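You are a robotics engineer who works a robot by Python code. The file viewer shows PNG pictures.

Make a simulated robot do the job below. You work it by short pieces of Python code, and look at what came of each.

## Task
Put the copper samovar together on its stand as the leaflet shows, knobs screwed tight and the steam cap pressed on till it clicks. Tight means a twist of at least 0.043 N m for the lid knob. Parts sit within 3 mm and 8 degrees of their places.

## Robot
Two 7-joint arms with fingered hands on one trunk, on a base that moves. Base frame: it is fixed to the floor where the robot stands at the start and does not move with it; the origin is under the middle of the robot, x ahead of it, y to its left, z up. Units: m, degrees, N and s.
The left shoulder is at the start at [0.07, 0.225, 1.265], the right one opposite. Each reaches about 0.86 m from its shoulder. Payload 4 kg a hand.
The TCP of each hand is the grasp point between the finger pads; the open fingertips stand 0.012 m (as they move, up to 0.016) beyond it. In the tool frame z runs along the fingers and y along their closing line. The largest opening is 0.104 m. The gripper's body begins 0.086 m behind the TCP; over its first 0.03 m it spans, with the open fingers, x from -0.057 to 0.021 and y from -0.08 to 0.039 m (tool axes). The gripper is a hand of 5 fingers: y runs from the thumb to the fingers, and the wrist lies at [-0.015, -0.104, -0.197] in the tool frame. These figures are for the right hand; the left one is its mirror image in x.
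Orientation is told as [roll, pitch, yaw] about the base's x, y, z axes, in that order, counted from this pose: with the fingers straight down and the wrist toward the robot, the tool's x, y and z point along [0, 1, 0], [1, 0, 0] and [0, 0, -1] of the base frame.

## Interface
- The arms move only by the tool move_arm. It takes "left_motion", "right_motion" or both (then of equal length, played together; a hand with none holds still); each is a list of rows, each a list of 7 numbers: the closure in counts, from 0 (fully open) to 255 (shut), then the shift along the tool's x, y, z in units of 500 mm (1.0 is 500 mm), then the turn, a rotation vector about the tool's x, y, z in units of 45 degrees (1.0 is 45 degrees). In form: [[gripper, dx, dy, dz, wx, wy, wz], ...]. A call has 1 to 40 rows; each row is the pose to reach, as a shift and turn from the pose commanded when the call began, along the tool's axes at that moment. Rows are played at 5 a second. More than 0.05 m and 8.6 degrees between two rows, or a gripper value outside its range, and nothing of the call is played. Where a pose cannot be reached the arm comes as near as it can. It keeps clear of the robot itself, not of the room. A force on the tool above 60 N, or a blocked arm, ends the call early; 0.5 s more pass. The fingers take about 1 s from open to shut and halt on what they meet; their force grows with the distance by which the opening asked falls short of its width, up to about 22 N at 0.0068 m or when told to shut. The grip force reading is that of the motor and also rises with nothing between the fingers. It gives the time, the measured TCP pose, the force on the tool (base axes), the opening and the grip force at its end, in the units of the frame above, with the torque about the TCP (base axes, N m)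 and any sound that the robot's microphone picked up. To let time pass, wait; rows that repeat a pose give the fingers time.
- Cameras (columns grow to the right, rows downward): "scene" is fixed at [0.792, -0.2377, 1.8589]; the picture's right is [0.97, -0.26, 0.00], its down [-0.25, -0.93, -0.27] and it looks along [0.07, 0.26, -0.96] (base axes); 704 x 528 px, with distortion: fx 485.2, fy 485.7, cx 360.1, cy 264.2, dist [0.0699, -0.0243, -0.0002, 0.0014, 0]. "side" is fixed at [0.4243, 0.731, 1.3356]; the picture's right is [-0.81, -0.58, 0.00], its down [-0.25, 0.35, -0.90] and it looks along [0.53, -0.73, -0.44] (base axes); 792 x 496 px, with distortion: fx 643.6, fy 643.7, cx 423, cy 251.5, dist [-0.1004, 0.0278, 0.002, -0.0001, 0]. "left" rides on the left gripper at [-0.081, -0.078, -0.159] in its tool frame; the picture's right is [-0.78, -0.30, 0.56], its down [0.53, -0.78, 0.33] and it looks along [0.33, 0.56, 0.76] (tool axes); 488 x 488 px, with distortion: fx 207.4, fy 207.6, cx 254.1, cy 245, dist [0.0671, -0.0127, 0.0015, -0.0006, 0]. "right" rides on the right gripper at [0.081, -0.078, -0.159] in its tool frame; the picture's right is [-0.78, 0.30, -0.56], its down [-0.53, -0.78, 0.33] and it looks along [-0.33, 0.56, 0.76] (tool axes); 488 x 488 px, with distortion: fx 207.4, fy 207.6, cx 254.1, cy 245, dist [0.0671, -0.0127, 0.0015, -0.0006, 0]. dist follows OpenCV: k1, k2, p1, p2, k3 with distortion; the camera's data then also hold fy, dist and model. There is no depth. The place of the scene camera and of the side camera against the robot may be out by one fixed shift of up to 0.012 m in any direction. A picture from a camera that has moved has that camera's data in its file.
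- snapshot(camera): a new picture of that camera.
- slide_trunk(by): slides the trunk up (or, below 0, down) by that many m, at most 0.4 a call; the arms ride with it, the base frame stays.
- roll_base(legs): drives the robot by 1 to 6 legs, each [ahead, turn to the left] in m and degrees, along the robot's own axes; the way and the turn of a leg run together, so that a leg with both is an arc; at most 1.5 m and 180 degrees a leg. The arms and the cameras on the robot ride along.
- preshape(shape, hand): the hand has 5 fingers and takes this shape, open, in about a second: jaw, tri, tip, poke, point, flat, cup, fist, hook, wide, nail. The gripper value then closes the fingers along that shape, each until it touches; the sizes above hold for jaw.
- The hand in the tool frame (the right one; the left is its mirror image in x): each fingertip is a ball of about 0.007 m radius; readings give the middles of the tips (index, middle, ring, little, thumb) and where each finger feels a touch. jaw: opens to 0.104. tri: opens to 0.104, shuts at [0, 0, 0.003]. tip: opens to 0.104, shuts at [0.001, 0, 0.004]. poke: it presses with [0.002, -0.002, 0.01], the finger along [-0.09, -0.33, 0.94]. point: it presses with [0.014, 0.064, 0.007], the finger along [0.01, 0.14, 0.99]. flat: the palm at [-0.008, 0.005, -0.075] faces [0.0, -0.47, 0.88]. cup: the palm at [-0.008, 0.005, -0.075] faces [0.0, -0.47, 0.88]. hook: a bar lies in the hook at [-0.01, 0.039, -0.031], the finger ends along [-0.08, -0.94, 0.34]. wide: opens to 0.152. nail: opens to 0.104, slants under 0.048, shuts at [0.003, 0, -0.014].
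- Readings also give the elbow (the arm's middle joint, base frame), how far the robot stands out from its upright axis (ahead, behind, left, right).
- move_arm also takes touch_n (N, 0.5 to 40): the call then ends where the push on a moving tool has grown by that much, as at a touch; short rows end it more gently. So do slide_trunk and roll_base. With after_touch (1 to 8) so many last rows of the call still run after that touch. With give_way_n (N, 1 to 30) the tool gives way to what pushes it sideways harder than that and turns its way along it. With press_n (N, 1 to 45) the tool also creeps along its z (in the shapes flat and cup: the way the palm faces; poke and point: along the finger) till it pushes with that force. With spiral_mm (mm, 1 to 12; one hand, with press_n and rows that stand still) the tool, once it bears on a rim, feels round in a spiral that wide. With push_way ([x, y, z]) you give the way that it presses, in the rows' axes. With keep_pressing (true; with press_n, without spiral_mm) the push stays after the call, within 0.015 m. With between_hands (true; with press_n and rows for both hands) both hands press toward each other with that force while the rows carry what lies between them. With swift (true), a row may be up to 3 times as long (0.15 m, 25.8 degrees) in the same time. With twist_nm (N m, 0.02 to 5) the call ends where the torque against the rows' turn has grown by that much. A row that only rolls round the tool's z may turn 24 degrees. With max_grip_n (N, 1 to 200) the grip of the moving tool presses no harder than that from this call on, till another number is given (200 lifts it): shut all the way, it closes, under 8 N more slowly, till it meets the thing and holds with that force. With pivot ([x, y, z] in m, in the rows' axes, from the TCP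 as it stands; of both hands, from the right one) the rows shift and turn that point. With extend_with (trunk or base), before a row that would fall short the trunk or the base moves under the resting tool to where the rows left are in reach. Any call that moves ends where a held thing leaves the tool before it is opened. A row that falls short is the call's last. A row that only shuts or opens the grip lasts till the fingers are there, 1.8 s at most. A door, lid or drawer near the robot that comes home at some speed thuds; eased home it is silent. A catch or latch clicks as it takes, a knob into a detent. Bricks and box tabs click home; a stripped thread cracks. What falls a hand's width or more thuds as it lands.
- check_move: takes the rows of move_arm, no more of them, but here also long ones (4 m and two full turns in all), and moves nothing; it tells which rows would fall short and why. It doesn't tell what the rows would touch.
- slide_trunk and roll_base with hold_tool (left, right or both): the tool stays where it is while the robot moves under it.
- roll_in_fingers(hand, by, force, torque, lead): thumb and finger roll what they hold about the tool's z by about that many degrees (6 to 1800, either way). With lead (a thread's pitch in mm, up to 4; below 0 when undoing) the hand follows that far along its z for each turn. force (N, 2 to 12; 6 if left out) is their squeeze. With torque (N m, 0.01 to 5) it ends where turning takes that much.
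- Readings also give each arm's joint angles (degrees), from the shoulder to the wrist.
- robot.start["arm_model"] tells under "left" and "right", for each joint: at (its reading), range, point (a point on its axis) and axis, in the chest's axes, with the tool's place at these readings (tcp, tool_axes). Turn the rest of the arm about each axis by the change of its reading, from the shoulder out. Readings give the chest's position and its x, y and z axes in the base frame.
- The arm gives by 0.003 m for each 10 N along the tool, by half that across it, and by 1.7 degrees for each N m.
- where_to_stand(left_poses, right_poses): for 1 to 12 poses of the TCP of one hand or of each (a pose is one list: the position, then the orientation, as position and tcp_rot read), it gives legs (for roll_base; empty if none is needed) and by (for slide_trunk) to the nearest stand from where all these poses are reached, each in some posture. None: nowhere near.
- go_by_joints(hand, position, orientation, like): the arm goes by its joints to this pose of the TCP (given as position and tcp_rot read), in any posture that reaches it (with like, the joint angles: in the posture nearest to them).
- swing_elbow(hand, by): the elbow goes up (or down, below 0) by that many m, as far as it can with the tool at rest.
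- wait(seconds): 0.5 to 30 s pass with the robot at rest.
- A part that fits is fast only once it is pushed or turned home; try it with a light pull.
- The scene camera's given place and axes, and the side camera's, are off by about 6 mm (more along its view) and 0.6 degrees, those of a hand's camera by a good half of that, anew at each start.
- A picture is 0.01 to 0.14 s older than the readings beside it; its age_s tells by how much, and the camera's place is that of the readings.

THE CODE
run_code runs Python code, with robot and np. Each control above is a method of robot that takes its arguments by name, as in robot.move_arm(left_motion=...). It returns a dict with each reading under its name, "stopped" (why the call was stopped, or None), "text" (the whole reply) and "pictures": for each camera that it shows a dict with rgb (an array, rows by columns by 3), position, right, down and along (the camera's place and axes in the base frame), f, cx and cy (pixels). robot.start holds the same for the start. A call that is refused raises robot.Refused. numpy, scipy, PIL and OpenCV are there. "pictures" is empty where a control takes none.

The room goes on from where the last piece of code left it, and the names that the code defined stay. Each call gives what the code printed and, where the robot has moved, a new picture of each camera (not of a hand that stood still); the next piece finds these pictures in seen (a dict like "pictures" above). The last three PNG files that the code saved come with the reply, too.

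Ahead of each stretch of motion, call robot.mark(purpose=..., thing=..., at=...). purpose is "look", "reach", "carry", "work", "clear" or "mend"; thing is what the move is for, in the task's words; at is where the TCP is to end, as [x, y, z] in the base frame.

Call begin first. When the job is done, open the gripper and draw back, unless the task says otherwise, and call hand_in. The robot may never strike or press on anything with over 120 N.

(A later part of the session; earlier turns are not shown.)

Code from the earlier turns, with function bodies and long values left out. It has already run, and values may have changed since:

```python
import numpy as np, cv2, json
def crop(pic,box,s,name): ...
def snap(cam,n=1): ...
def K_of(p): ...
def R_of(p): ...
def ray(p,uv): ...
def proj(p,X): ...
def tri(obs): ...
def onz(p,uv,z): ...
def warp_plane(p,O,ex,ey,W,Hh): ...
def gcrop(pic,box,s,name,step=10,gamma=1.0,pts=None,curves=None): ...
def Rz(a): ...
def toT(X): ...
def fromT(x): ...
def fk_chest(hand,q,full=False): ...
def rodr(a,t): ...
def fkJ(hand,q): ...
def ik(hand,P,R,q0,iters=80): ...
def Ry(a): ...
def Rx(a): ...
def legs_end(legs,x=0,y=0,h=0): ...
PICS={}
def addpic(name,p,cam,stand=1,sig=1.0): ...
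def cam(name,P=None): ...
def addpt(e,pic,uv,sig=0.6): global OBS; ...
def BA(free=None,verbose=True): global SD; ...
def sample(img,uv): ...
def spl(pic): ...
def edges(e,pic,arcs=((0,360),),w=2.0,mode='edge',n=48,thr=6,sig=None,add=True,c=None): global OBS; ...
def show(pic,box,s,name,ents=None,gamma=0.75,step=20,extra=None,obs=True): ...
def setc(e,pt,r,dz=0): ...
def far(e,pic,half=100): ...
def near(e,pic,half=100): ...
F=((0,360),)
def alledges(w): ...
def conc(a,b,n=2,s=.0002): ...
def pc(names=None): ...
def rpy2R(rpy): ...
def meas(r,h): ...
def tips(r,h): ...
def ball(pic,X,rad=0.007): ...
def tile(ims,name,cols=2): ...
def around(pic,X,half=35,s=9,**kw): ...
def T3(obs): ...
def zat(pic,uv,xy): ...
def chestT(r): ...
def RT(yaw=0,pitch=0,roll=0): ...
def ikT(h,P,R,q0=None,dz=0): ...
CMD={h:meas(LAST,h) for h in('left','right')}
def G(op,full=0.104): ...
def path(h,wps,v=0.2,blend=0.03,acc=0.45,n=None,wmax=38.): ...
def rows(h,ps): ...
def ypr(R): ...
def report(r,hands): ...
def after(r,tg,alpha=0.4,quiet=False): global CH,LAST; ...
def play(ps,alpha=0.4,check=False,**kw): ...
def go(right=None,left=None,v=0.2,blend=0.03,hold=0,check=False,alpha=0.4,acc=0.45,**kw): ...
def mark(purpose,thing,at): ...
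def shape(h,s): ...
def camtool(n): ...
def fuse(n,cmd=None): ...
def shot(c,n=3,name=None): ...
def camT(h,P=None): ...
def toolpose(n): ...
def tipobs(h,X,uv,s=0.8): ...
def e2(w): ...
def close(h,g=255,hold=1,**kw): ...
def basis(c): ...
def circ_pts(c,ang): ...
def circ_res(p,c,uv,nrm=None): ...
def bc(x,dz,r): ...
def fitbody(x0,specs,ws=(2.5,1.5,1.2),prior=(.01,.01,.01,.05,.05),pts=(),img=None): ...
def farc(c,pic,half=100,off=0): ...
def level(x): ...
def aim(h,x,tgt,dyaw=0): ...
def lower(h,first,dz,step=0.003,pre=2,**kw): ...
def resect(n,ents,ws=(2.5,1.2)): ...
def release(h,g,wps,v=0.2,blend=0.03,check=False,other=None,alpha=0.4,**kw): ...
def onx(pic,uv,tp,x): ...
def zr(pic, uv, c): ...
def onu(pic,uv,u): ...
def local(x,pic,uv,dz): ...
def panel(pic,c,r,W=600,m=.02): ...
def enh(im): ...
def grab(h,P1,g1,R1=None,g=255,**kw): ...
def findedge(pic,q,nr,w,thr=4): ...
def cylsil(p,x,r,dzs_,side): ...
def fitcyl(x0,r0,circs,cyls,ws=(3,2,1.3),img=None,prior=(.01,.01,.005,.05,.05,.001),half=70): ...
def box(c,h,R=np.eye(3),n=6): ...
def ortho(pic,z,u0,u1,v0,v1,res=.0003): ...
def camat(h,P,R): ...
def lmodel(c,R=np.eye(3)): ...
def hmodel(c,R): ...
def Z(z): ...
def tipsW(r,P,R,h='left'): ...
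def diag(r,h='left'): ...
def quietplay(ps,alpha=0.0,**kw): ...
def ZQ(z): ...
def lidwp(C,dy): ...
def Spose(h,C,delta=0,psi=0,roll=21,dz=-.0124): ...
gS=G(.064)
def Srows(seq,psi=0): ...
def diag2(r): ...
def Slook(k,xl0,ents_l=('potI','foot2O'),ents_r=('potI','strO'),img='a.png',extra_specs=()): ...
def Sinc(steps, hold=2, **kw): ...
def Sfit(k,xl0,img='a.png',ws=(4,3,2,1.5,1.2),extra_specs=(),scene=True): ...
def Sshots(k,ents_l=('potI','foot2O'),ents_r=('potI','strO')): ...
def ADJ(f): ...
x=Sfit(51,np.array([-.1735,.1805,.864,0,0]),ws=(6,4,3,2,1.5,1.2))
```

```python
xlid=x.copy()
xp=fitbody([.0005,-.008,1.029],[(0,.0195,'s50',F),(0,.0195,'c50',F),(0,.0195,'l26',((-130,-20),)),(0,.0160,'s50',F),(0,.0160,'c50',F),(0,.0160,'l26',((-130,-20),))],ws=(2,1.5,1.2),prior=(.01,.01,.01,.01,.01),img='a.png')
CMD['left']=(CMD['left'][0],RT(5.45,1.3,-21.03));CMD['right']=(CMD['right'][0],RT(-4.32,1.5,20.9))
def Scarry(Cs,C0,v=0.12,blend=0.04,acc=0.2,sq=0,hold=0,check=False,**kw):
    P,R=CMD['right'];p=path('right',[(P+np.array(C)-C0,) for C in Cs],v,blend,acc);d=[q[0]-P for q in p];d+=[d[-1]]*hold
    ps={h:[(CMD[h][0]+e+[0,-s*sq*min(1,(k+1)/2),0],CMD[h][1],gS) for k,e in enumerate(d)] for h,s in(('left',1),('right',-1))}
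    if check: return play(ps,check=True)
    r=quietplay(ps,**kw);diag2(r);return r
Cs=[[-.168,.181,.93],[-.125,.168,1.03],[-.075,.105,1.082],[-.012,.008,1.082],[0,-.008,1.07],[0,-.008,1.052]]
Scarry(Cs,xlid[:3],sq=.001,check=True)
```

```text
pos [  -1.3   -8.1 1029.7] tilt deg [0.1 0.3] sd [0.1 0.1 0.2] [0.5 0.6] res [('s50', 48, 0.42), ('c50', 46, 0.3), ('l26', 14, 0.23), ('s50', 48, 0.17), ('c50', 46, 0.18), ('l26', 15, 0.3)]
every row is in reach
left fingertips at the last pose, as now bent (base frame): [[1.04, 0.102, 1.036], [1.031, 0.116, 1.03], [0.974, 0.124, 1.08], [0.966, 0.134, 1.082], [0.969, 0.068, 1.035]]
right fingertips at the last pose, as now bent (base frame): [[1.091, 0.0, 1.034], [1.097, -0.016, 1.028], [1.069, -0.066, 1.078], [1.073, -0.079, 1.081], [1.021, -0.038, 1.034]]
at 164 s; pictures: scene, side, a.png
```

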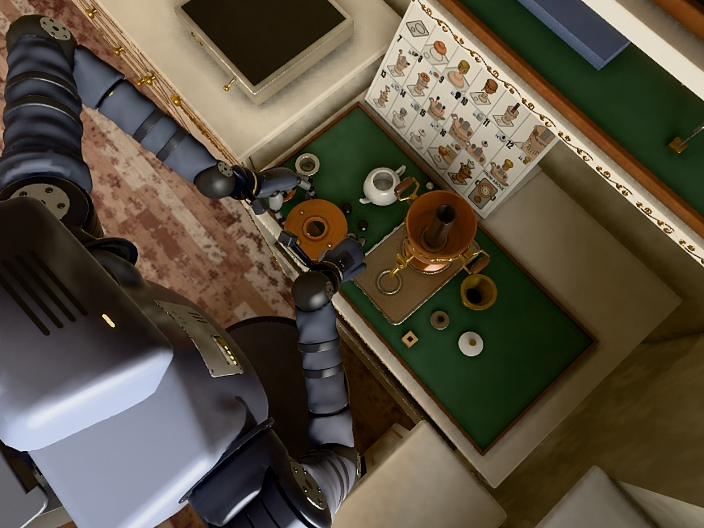

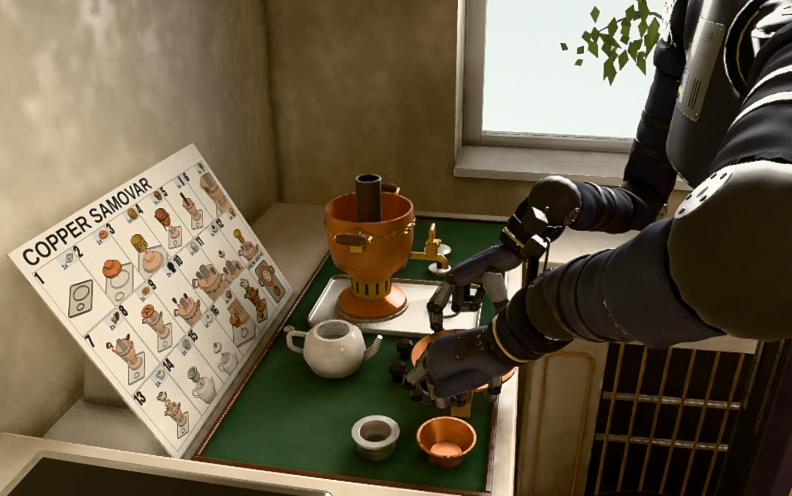

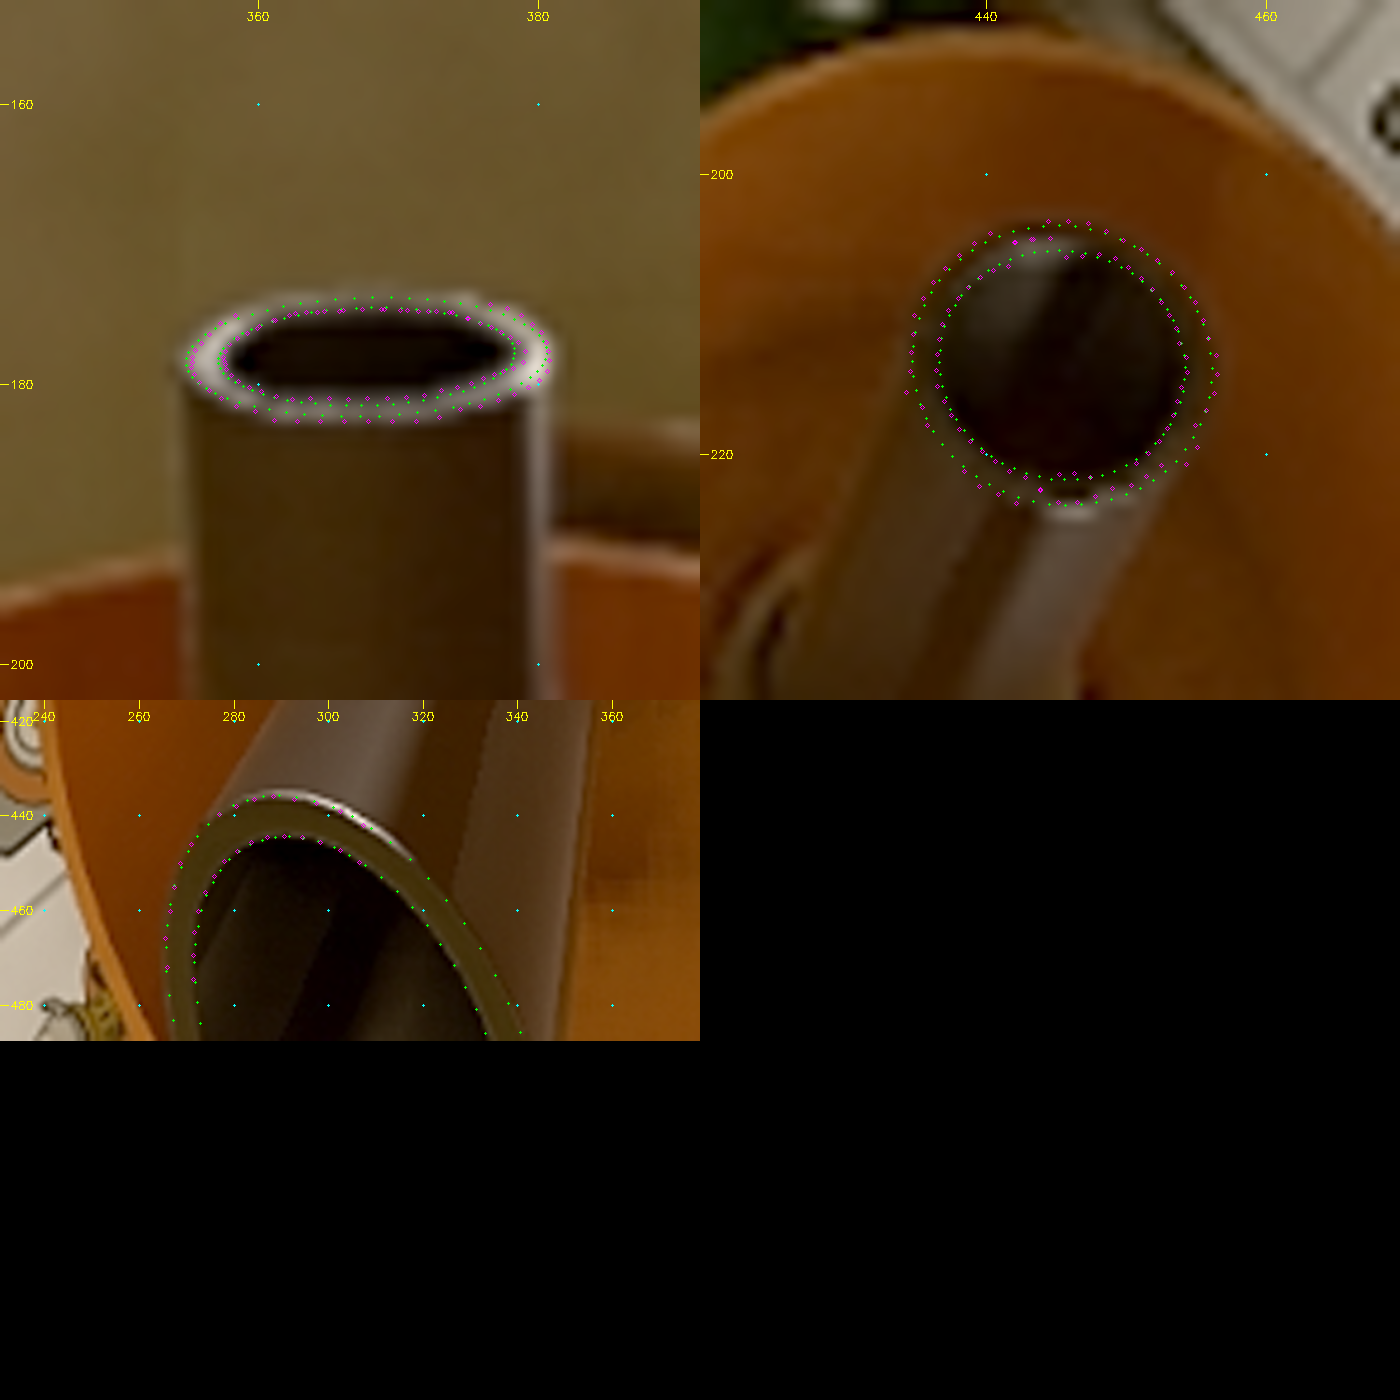

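```python
def cradle_ok(r,lo=3.5):
    o=[]
    for h in('left','right'):
        P,R=meas(r,h)
        o+=[(R@(np.array(t)-np.array(p)))[2]*1e3 for t,p in zip(r.get(h+'_touch',[]),r[h+'_fingertips']) if t is not None]
    return len(o)>=3 and min(o)>lo and not r['stopped']
C1=np.array([-.135,.170,1.01])
r=Scarry([[-.168,.181,.93],C1],xlid[:3],sq=.001,v=0.11,hold=1)
print(cradle_ok(r))
if cradle_ok(r):
    r=Scarry([[-.115,.160,1.05],[-.075,.105,1.084],[-.012,.008,1.084],[-.0015,-.008,1.072],[-.0015,-.008,1.054]],C1,v=0.11,blend=0.025,hold=2)
    xg=np.array([-.0015,-.008,1.054,0,0])
else: xg=np.r_[C1,0,0]
Sshots(52,ents_l=(),ents_r=())
```

```text
left P [-136.4  235.1  995. ] meanF None tips [[-8.8, 38.5, 4.3], [-0.4, -39.9, 3.2]] d(world) [[0.7, -1.5, 8.0], None, None, None, [1.7, -2.7, 8.9]] g 0.0
right P [-136.4  106.7  994. ] meanF None tips [[9.7, 38.7, 3.6], [-0.2, -40.5, 3.3]] d(world) [[0.1, 0.9, 8.2], None, None, None, [3.1, 2.5, 7.5]] g 0.0
True
left P [  -1.    56.8 1036.9] meanF [ 0.17  2.85 -1.27] tips [[-8.8, 38.5, 4.3], [-0.4, -39.9, 3.2]] d(world) [[-0.7, -2.2, 9.5], None, None, None, [2.2, -2.1, 7.5]] g 0.1
right P [  -1.   -72.2 1036. ] meanF [ 0.07 -2.55 -1.28] tips [[7.8, 38.9, 2.3], [-0.2, -40.5, 3.3]] d(world) [[0.3, 2.3, 7.7], None, None, None, [2.7, 4.1, 8.7]] g 0.0
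at 171 s; pictures: scene, right, left, side
```

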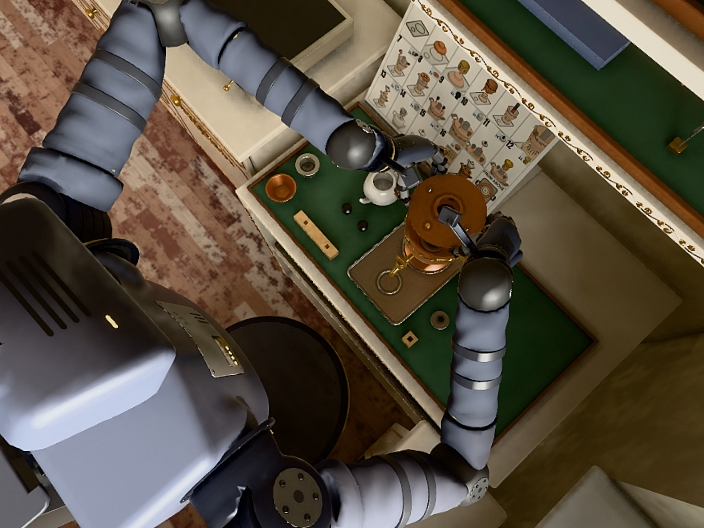

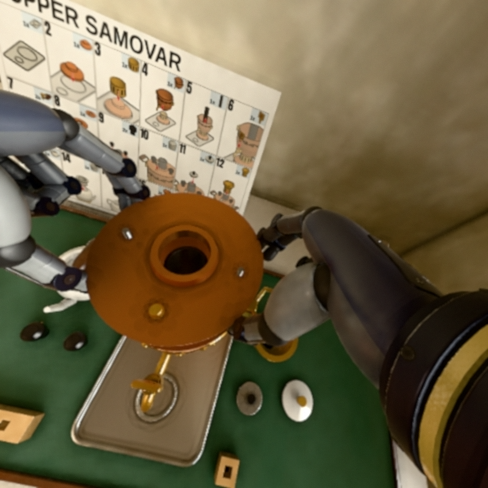

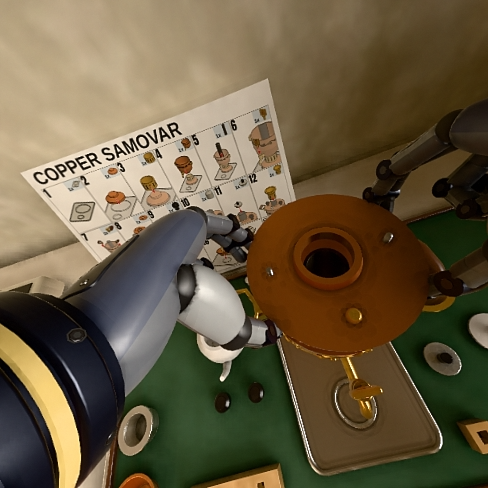

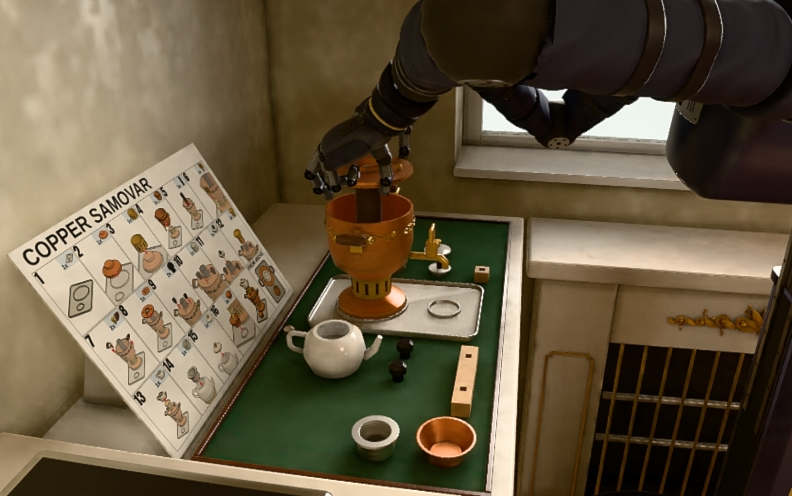

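```python
resect('l52',['strO','strI','dampO',('ringS',((40,140),(220,320)))]);resect('r52',['dampO','tlidO',('ringS',((40,140),(220,320)))])
x=Sfit(52,xg,ws=(5,3,2,1.5,1.2),scene=False,extra_specs=[(-.0081,.0703,'c52',((10,150),))])
ims=[around(n,x[:3],36,12,gamma=0.5,extra=[bc(x,0,.0205),bc(x,-.012,.0205),bc(xp,0,.0195),bc(xp,0,.016)]) for n in('l52','r52')]+[around(n,x[:3],36,12,gamma=0.5) for n in('l52','r52')]
tile(ims,'b.png')
```

```text
l52 tool [  -0.8   56.3 1036.5] [  5.39   1.31 -21.1 ] corr [ 0.5  0.6 -0.4]
r52 tool [  -0.9  -71.4 1036.2] [-4.07  1.59 20.89] corr [-0.1  0.2 -0.2]
pos [  -0.5   -7.2 1054.9] tilt deg [-0.7 -0. ] sd [0.1 0.1 0.2] [0.2 0.3] res [('l52', 43, 0.21), ('r52', 48, 0.14), ('l52', 22, 0.35), ('r52', 25, 0.25), ('c52', 19, 0.19)]
l52 tool [  -0.8   56.3 1036.5] tips (r,ang,z) [(69.2, 56, -12.5), (70.7, 125, -11.8)]
r52 tool [  -0.9  -71.4 1036.2] tips (r,ang,z) [(70.6, -57, -11.4), (73.0, -124, -12.0)]
at 171 s; pictures: a.png, b.png
```

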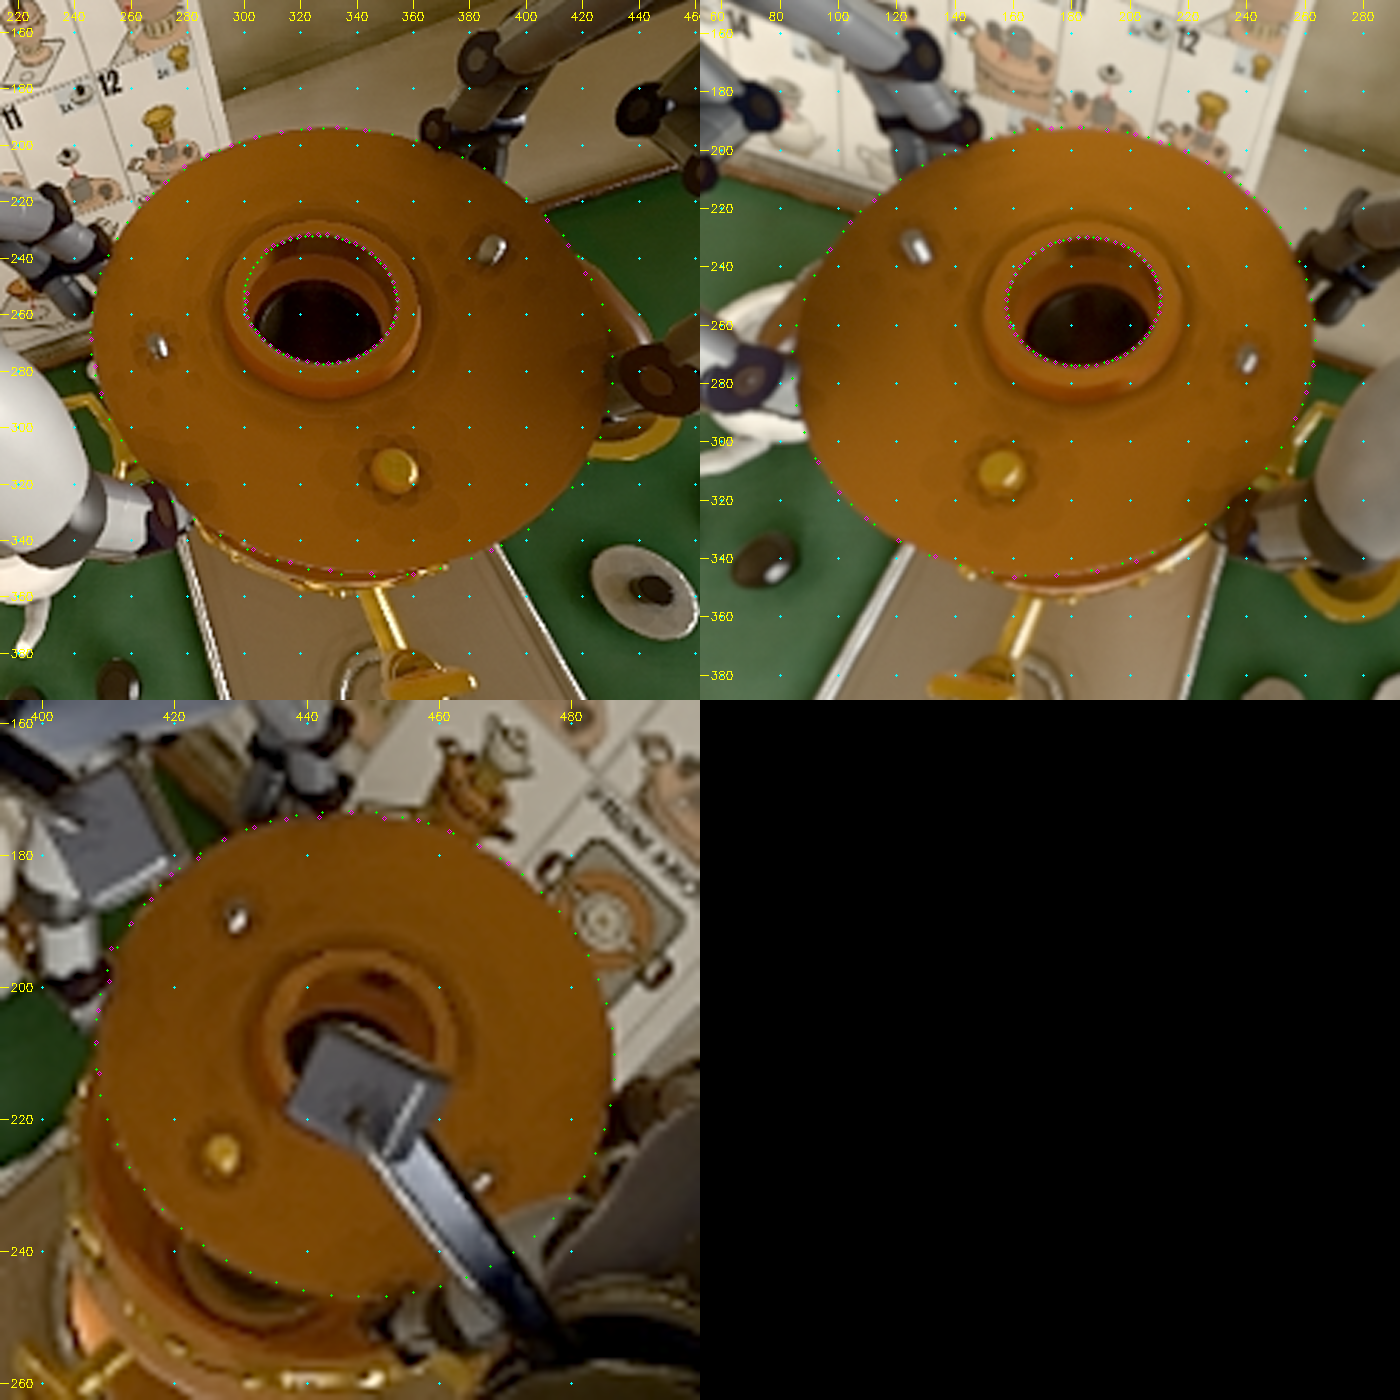

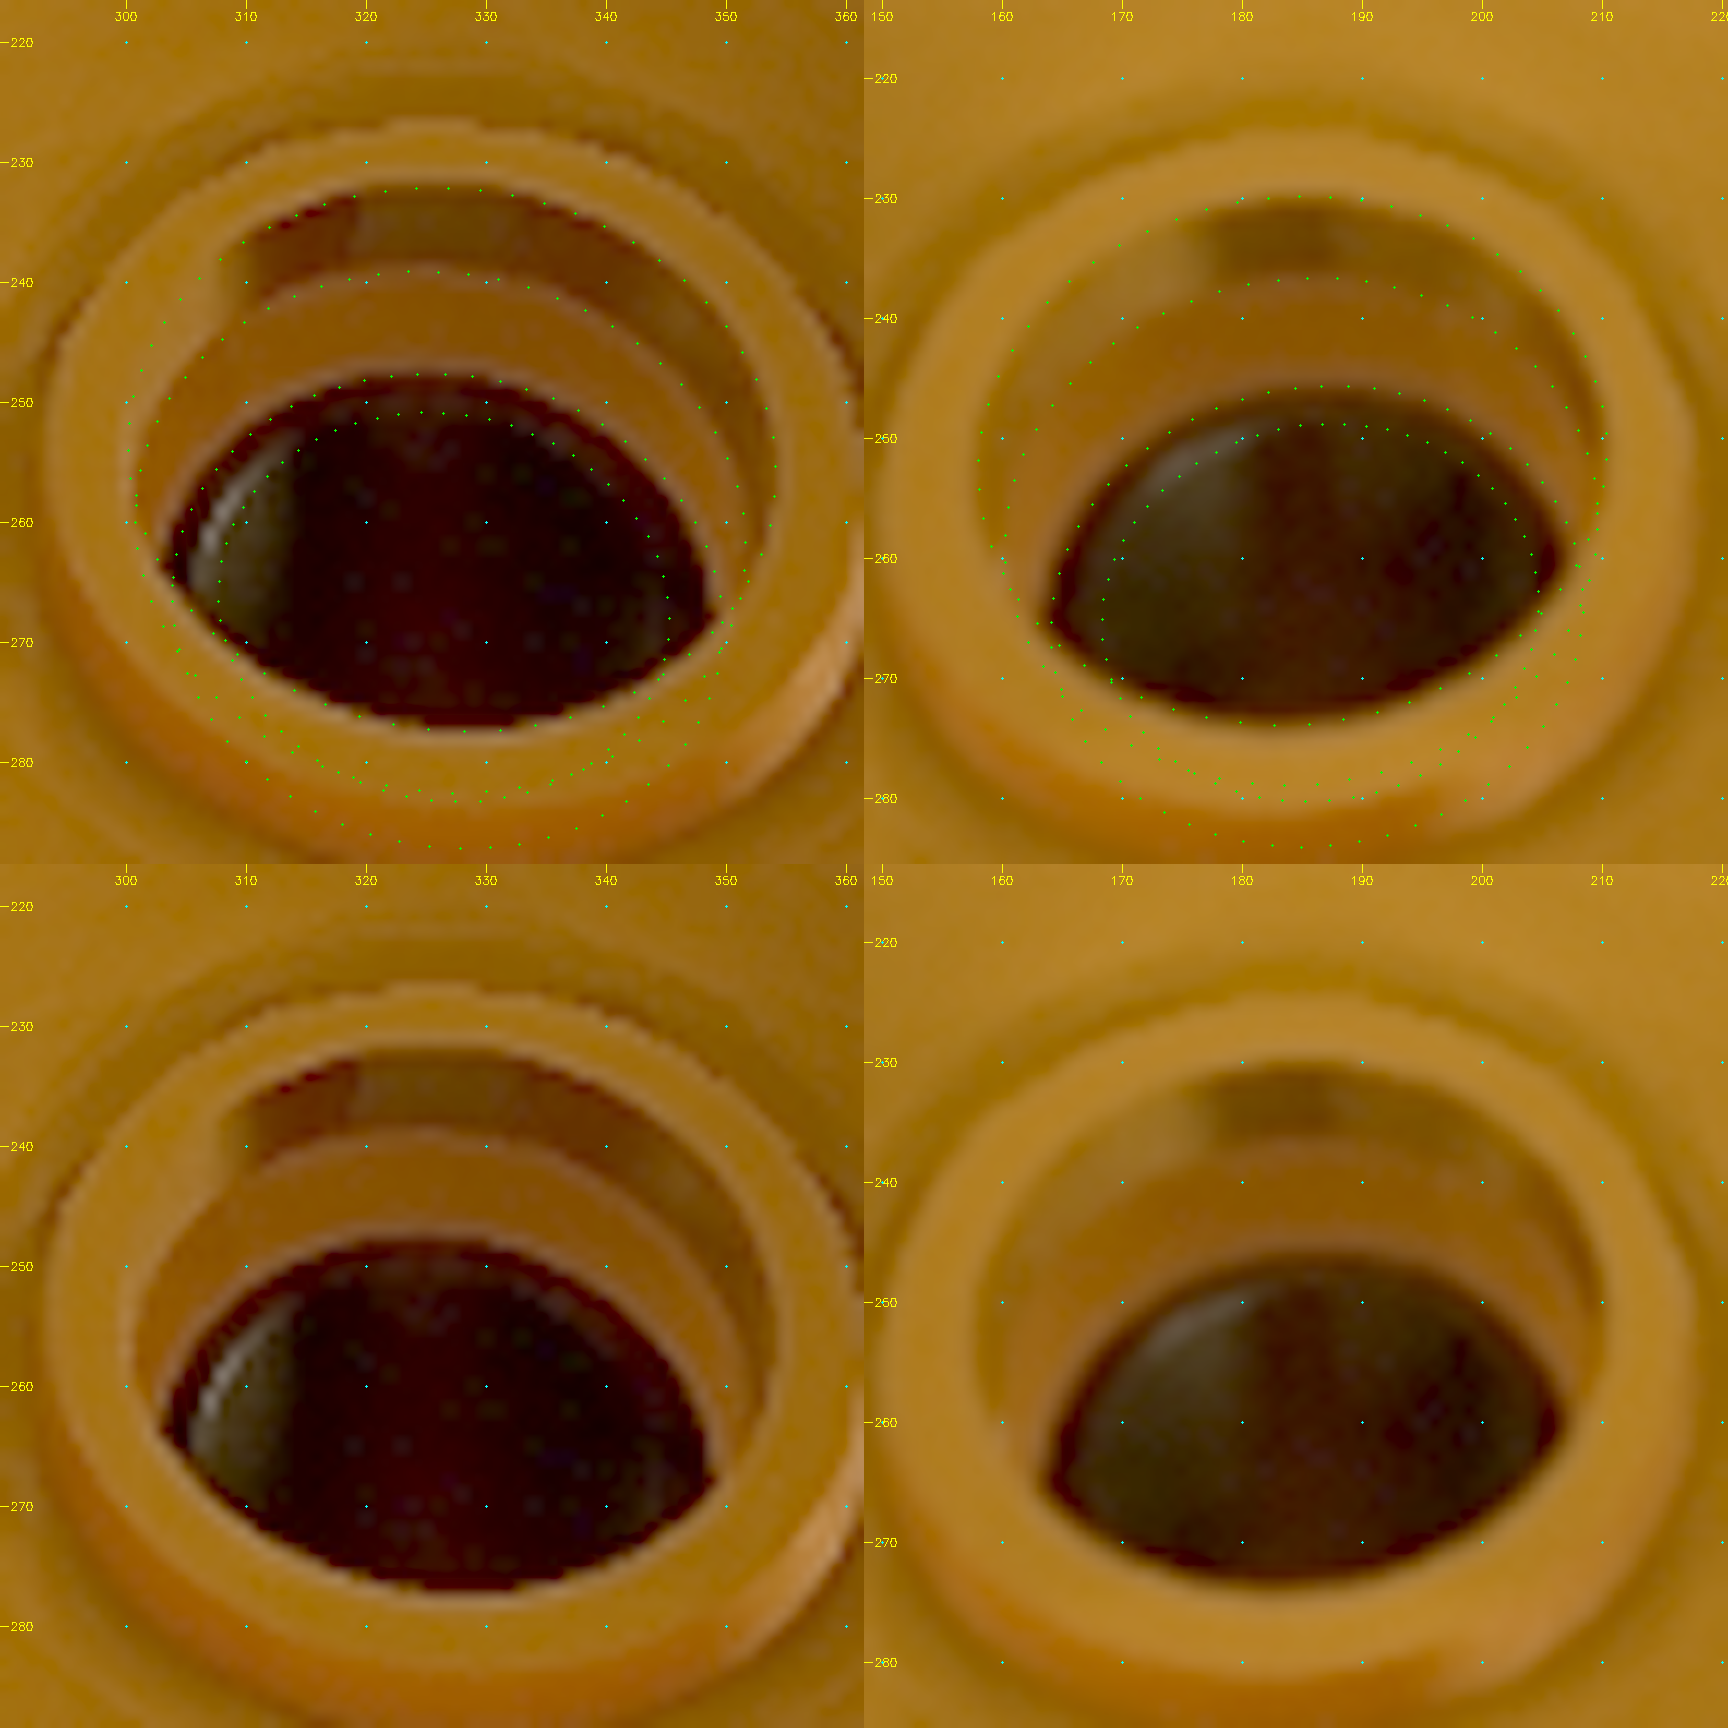

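```python
a=T3([('l52',(272,270.5)),('r52',(126,231.5))])[0];b=T3([('l52',(387,236.5)),('r52',(240.3,270))])[0];c=T3([('l52',(353.5,315.5)),('r52',(156,309.5))])[0]
print(a,b,c,'yaw',np.degrees(np.arctan2(-(a-b)[0],(a-b)[1])),np.degrees(np.arctan2(*(x[:2]-c[:2])[::-1])))
e=np.array([-.0009,-.0004,0])
r=Sinc([(e+[0,0,-.003],0),(e+[0,0,-.008],0),(e+[0,0,-.012],0),(e+[0,0,-.015],0),(e+[0,0,-.018],0)],hold=2)
Sshots(53,ents_l=('strO','strI','dampO'),ents_r=('dampO','tlidO'))
x=Sfit(53,x+np.r_[e,0,0]-[0,0,.018,0,0],ws=(3,2,1.5,1.2),scene=False)
```

```text
[-0.0028  0.0389  1.0594] [-0.0001 -0.0563  1.0517] [-0.0494 -0.0065  1.0503] yaw 1.6245498592404723 -0.7700371101634019
left P [  -3.6   56.4 1020.7] meanF [-0.47  2.98 -1.13] tips [[-8.4, 39.5, 3.4], [-0.4, -39.9, 3.2]] d(world) [[-1.2, -1.9, 7.5], None, None, None, [1.1, -1.3, 7.3]] g 0.0
right P [  -2.1  -70.9 1019.1] meanF [ 0.8  -3.29 -0.88] tips [[9.3, 38.6, 4.6], [-0.2, -40.5, 3.3]] d(world) [[0.8, 1.0, 8.9], None, None, None, [3.3, 3.3, 8.4]] g 0.0
l53 tool [  -2.2   55.6 1019.9] [  5.35   1.26 -21.09] corr [ 1.1  0.7 -0.1]
r53 tool [  -2.   -71.6 1019.5] [-4.24  1.64 20.93] corr [-0.2 -0.4 -0.1]
pos [  -1.3   -7.5 1037.7] tilt deg [-0.4  0.1] sd [0.1 0.1 0.2] [0.2 0.3] res [('l53', 48, 0.28), ('r53', 48, 0.13), ('l53', 25, 0.31), ('r53', 26, 0.25)]
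l53 tool [  -2.2   55.6 1019.9] tips (r,ang,z) [(69.8, 56, -10.9), (70.8, 125, -11.3)]
r53 tool [  -2.   -71.6 1019.5] tips (r,ang,z) [(68.4, -56, -12.6), (72.8, -124, -12.0)]
at 173 s; pictures: scene, right, left, side, a.png
```

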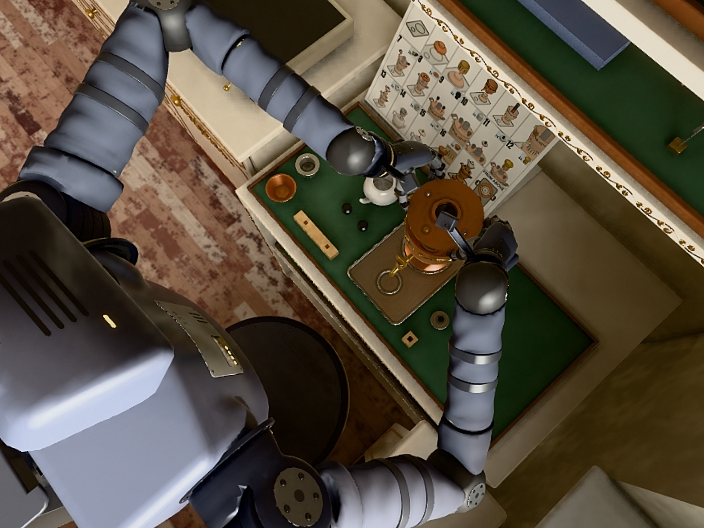

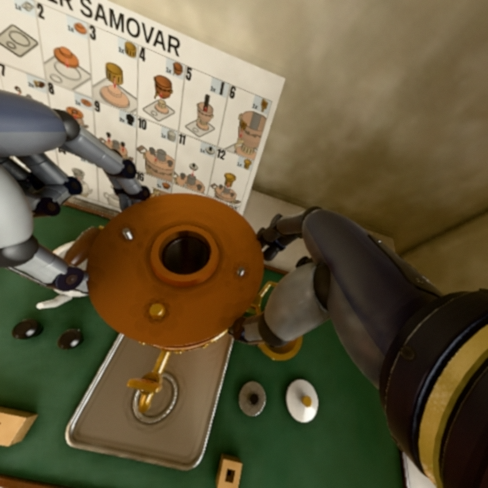

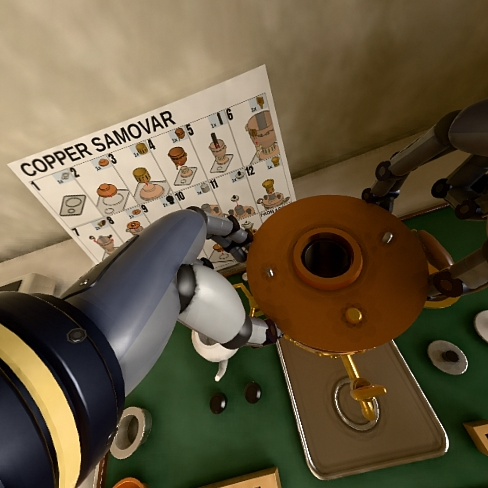

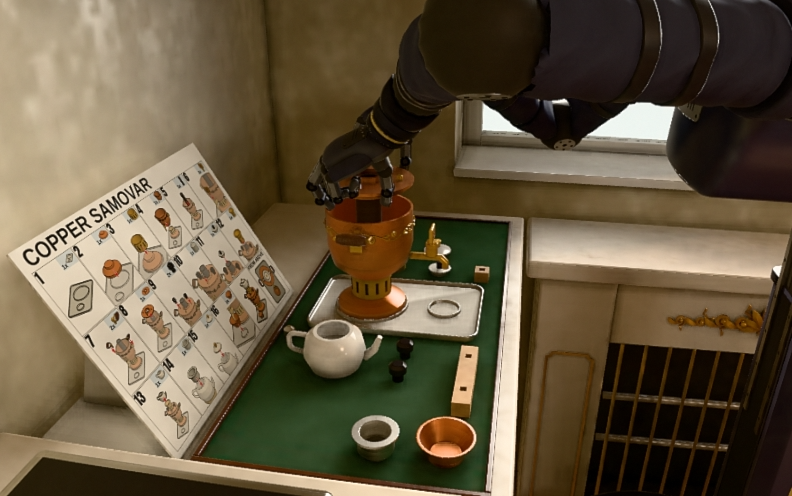

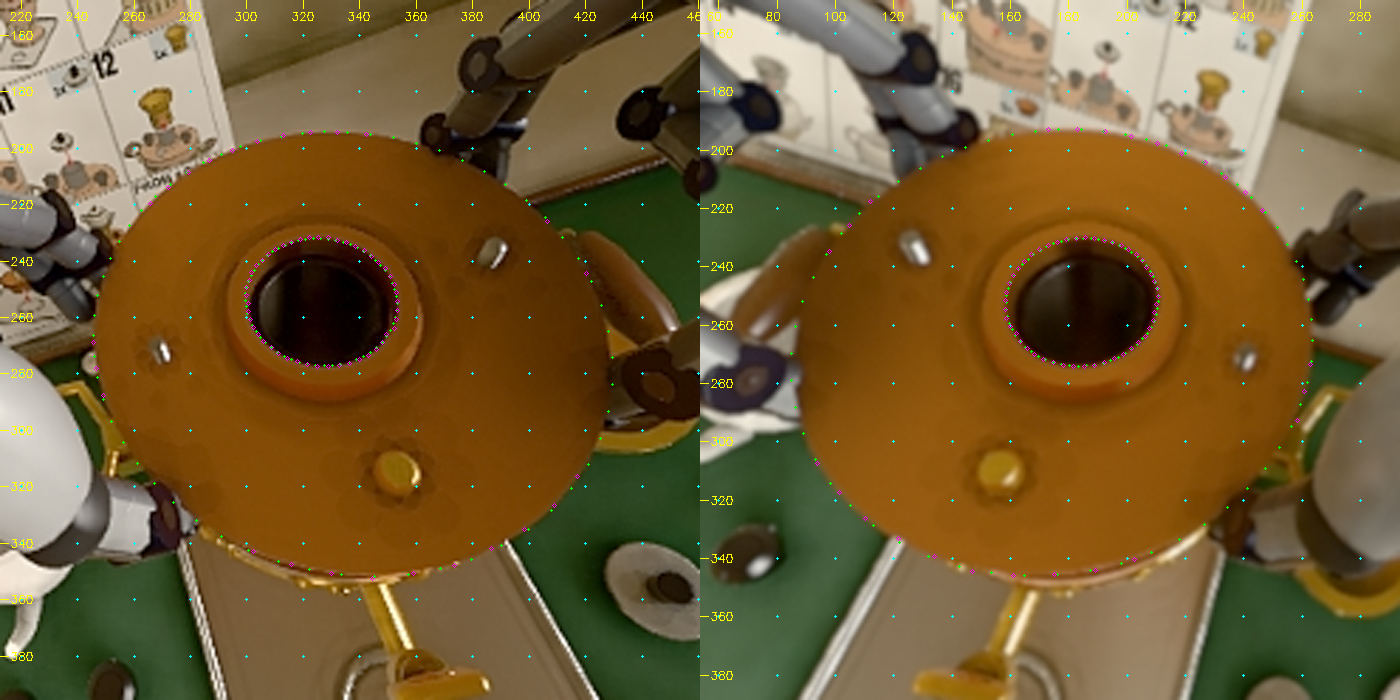

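```python
e=np.array([-.0004,-.0004,0])
r=Sinc([(e+[0,0,-.005],0),(e+[0,0,-.012],-.0005),(e+[0,0,-.018],-.0015),(e+[0,0,-.021],-.003),(e+[0,0,-.0215],-.004),(e+[0,0,-.022],-.0048)],hold=1)
Sshots(54,ents_l=('strO','strI','dampO'),ents_r=('dampO','tlidO'))
x=Sfit(54,np.array([-.0017,-.0079,1.011,0,0]),ws=(5,3,2,1.5,1.2),scene=False)
```

```text
left P [ -3.6  59.7 999.2] meanF None tips [[-9.7, 39.0, 4.5], [-0.4, -39.9, 3.2]] d(world) [[-2.8, -2.2, 4.1], None, None, None, [4.1, -5.4, -0.9]] g 0.1
right P [ -3.  -77.3 998.6] meanF None tips [[9.3, 38.6, 4.6], [-0.2, -40.5, 3.3]] d(world) [[-3.9, 2.6, 3.8], None, None, None, None] g 0.1
l54 tool [ -3.5  59.2 998.6] [  5.37   1.27 -21.  ] corr [0.7 0.7 0.1]
r54 tool [ -2.4 -77.  997.5] [-4.13  1.62 20.95] corr [ 0.3  0.1 -0.2]
pos [  -1.8   -8.  1008.4] tilt deg [-5. -1.] sd [0.1 0.2 0.3] [0.3 0.3] res [('l54', 24, 0.48), ('r54', 27, 0.22), ('l54', 23, 0.13), ('r54', 25, 0.21)]
l54 tool [ -3.5  59.2 998.6] tips (r,ang,z) [(70.5, 58, -7.5), (74.8, 124, -1.1)]
r54 tool [ -2.4 -77.  997.5] tips (r,ang,z) [(72.1, -59, -7.1), (77.5, -123, -0.1)]
at 174 s; pictures: scene, right, left, side, a.png
```

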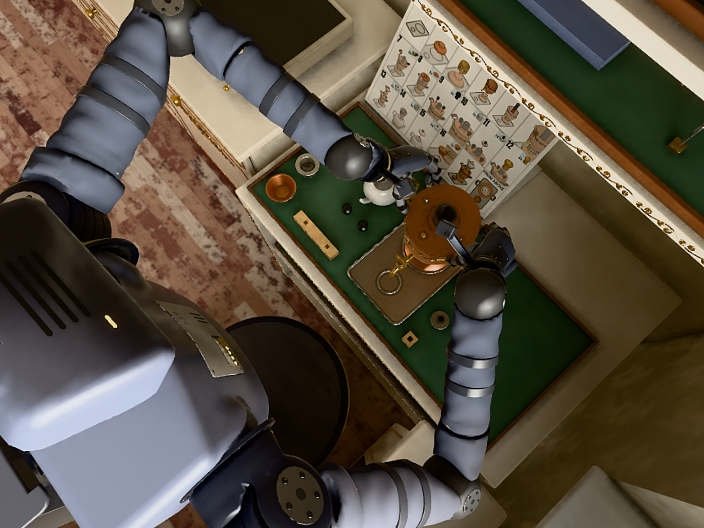

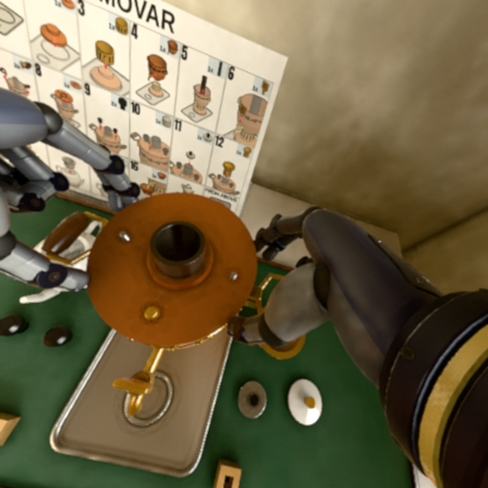

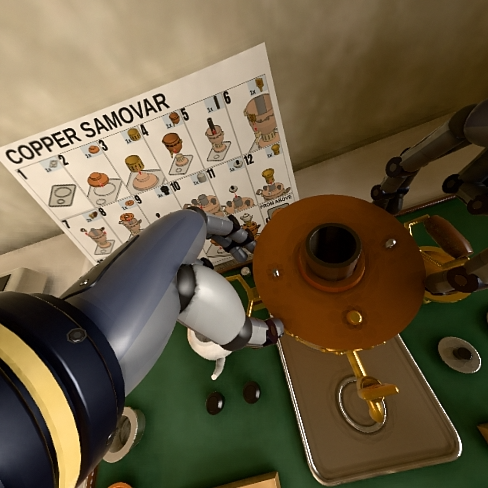

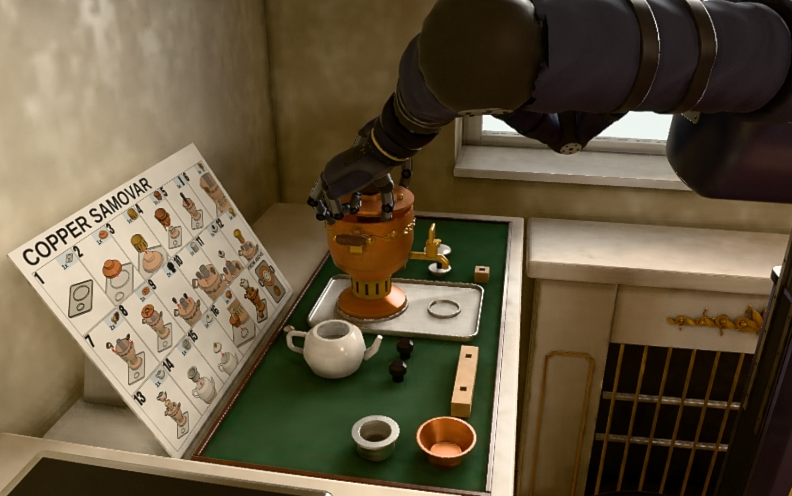

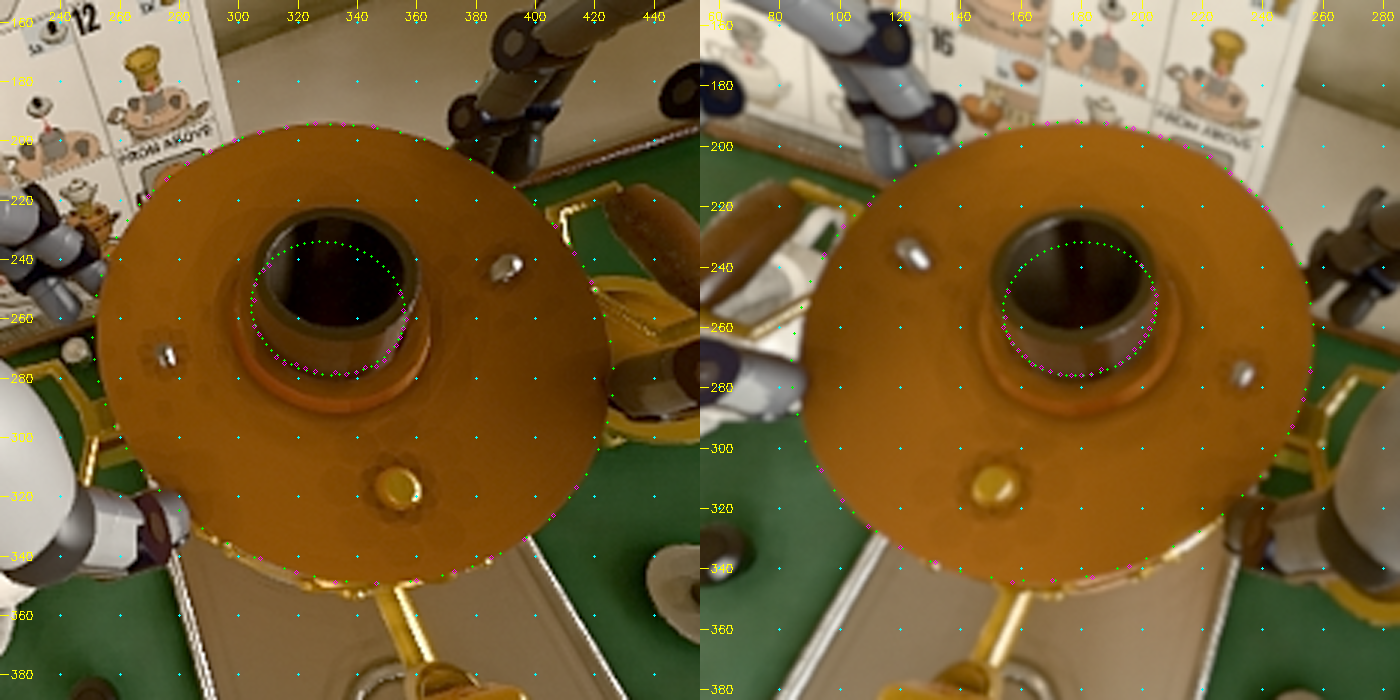

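```python
r=Sinc([([0,0,-.002],-.0005),([0,0,-.005],-.0012),([0,0,-.008],-.002),([0,0,-.011],-.003),([0,0,-.0125],-.0045),([0,0,-.013],-.007)],hold=1)
Sshots(55,ents_l=('strO','strI','dampO'),ents_r=('dampO','tlidO'))
def lidfit(k,x0,pics=None,img='a.png',ws=(4,3,2,1.5,1.2)):
    sp=[]
    for n,arcs in pics: sp.append((-.0081,.0703,n,arcs))
    return fitbody(x0,sp,ws=ws,prior=(.01,.01,.01,.1,.1),img=img)
A=((-35,35),(145,215),(260,280),(80,100))
x=lidfit(55,np.array([-.0018,-.008,.9965,0,0]),[('l55',A),('r55',A),('c55',((10,150),))])
```

```text
left P [ -2.7  67.  985.7] meanF None tips [[-9.7, 39.0, 4.5], [-0.4, -39.9, 3.2]] d(world) [] g 0.1
right P [ -3.8 -84.9 983.4] meanF None tips [[9.3, 38.6, 4.6], [-0.2, -40.5, 3.3]] d(world) [] g 0.1
l55 tool [ -2.8  65.8 985.5] [  5.46   1.28 -21.  ] corr [0.5 0.4 0.2]
r55 tool [ -2.8 -84.5 983.6] [-4.15  1.5  20.95] corr [-0.2 -0.4  0.3]
pos [ -2.2  -8.3 994.2] tilt deg [-0.1  0.4] sd [0.2 0.3 0.4] [0.4 0.5] res [('l55', 26, 0.26), ('r55', 24, 0.36), ('c55', 18, 0.15)]
at 176 s; pictures: scene, right, left, side, a.png
```

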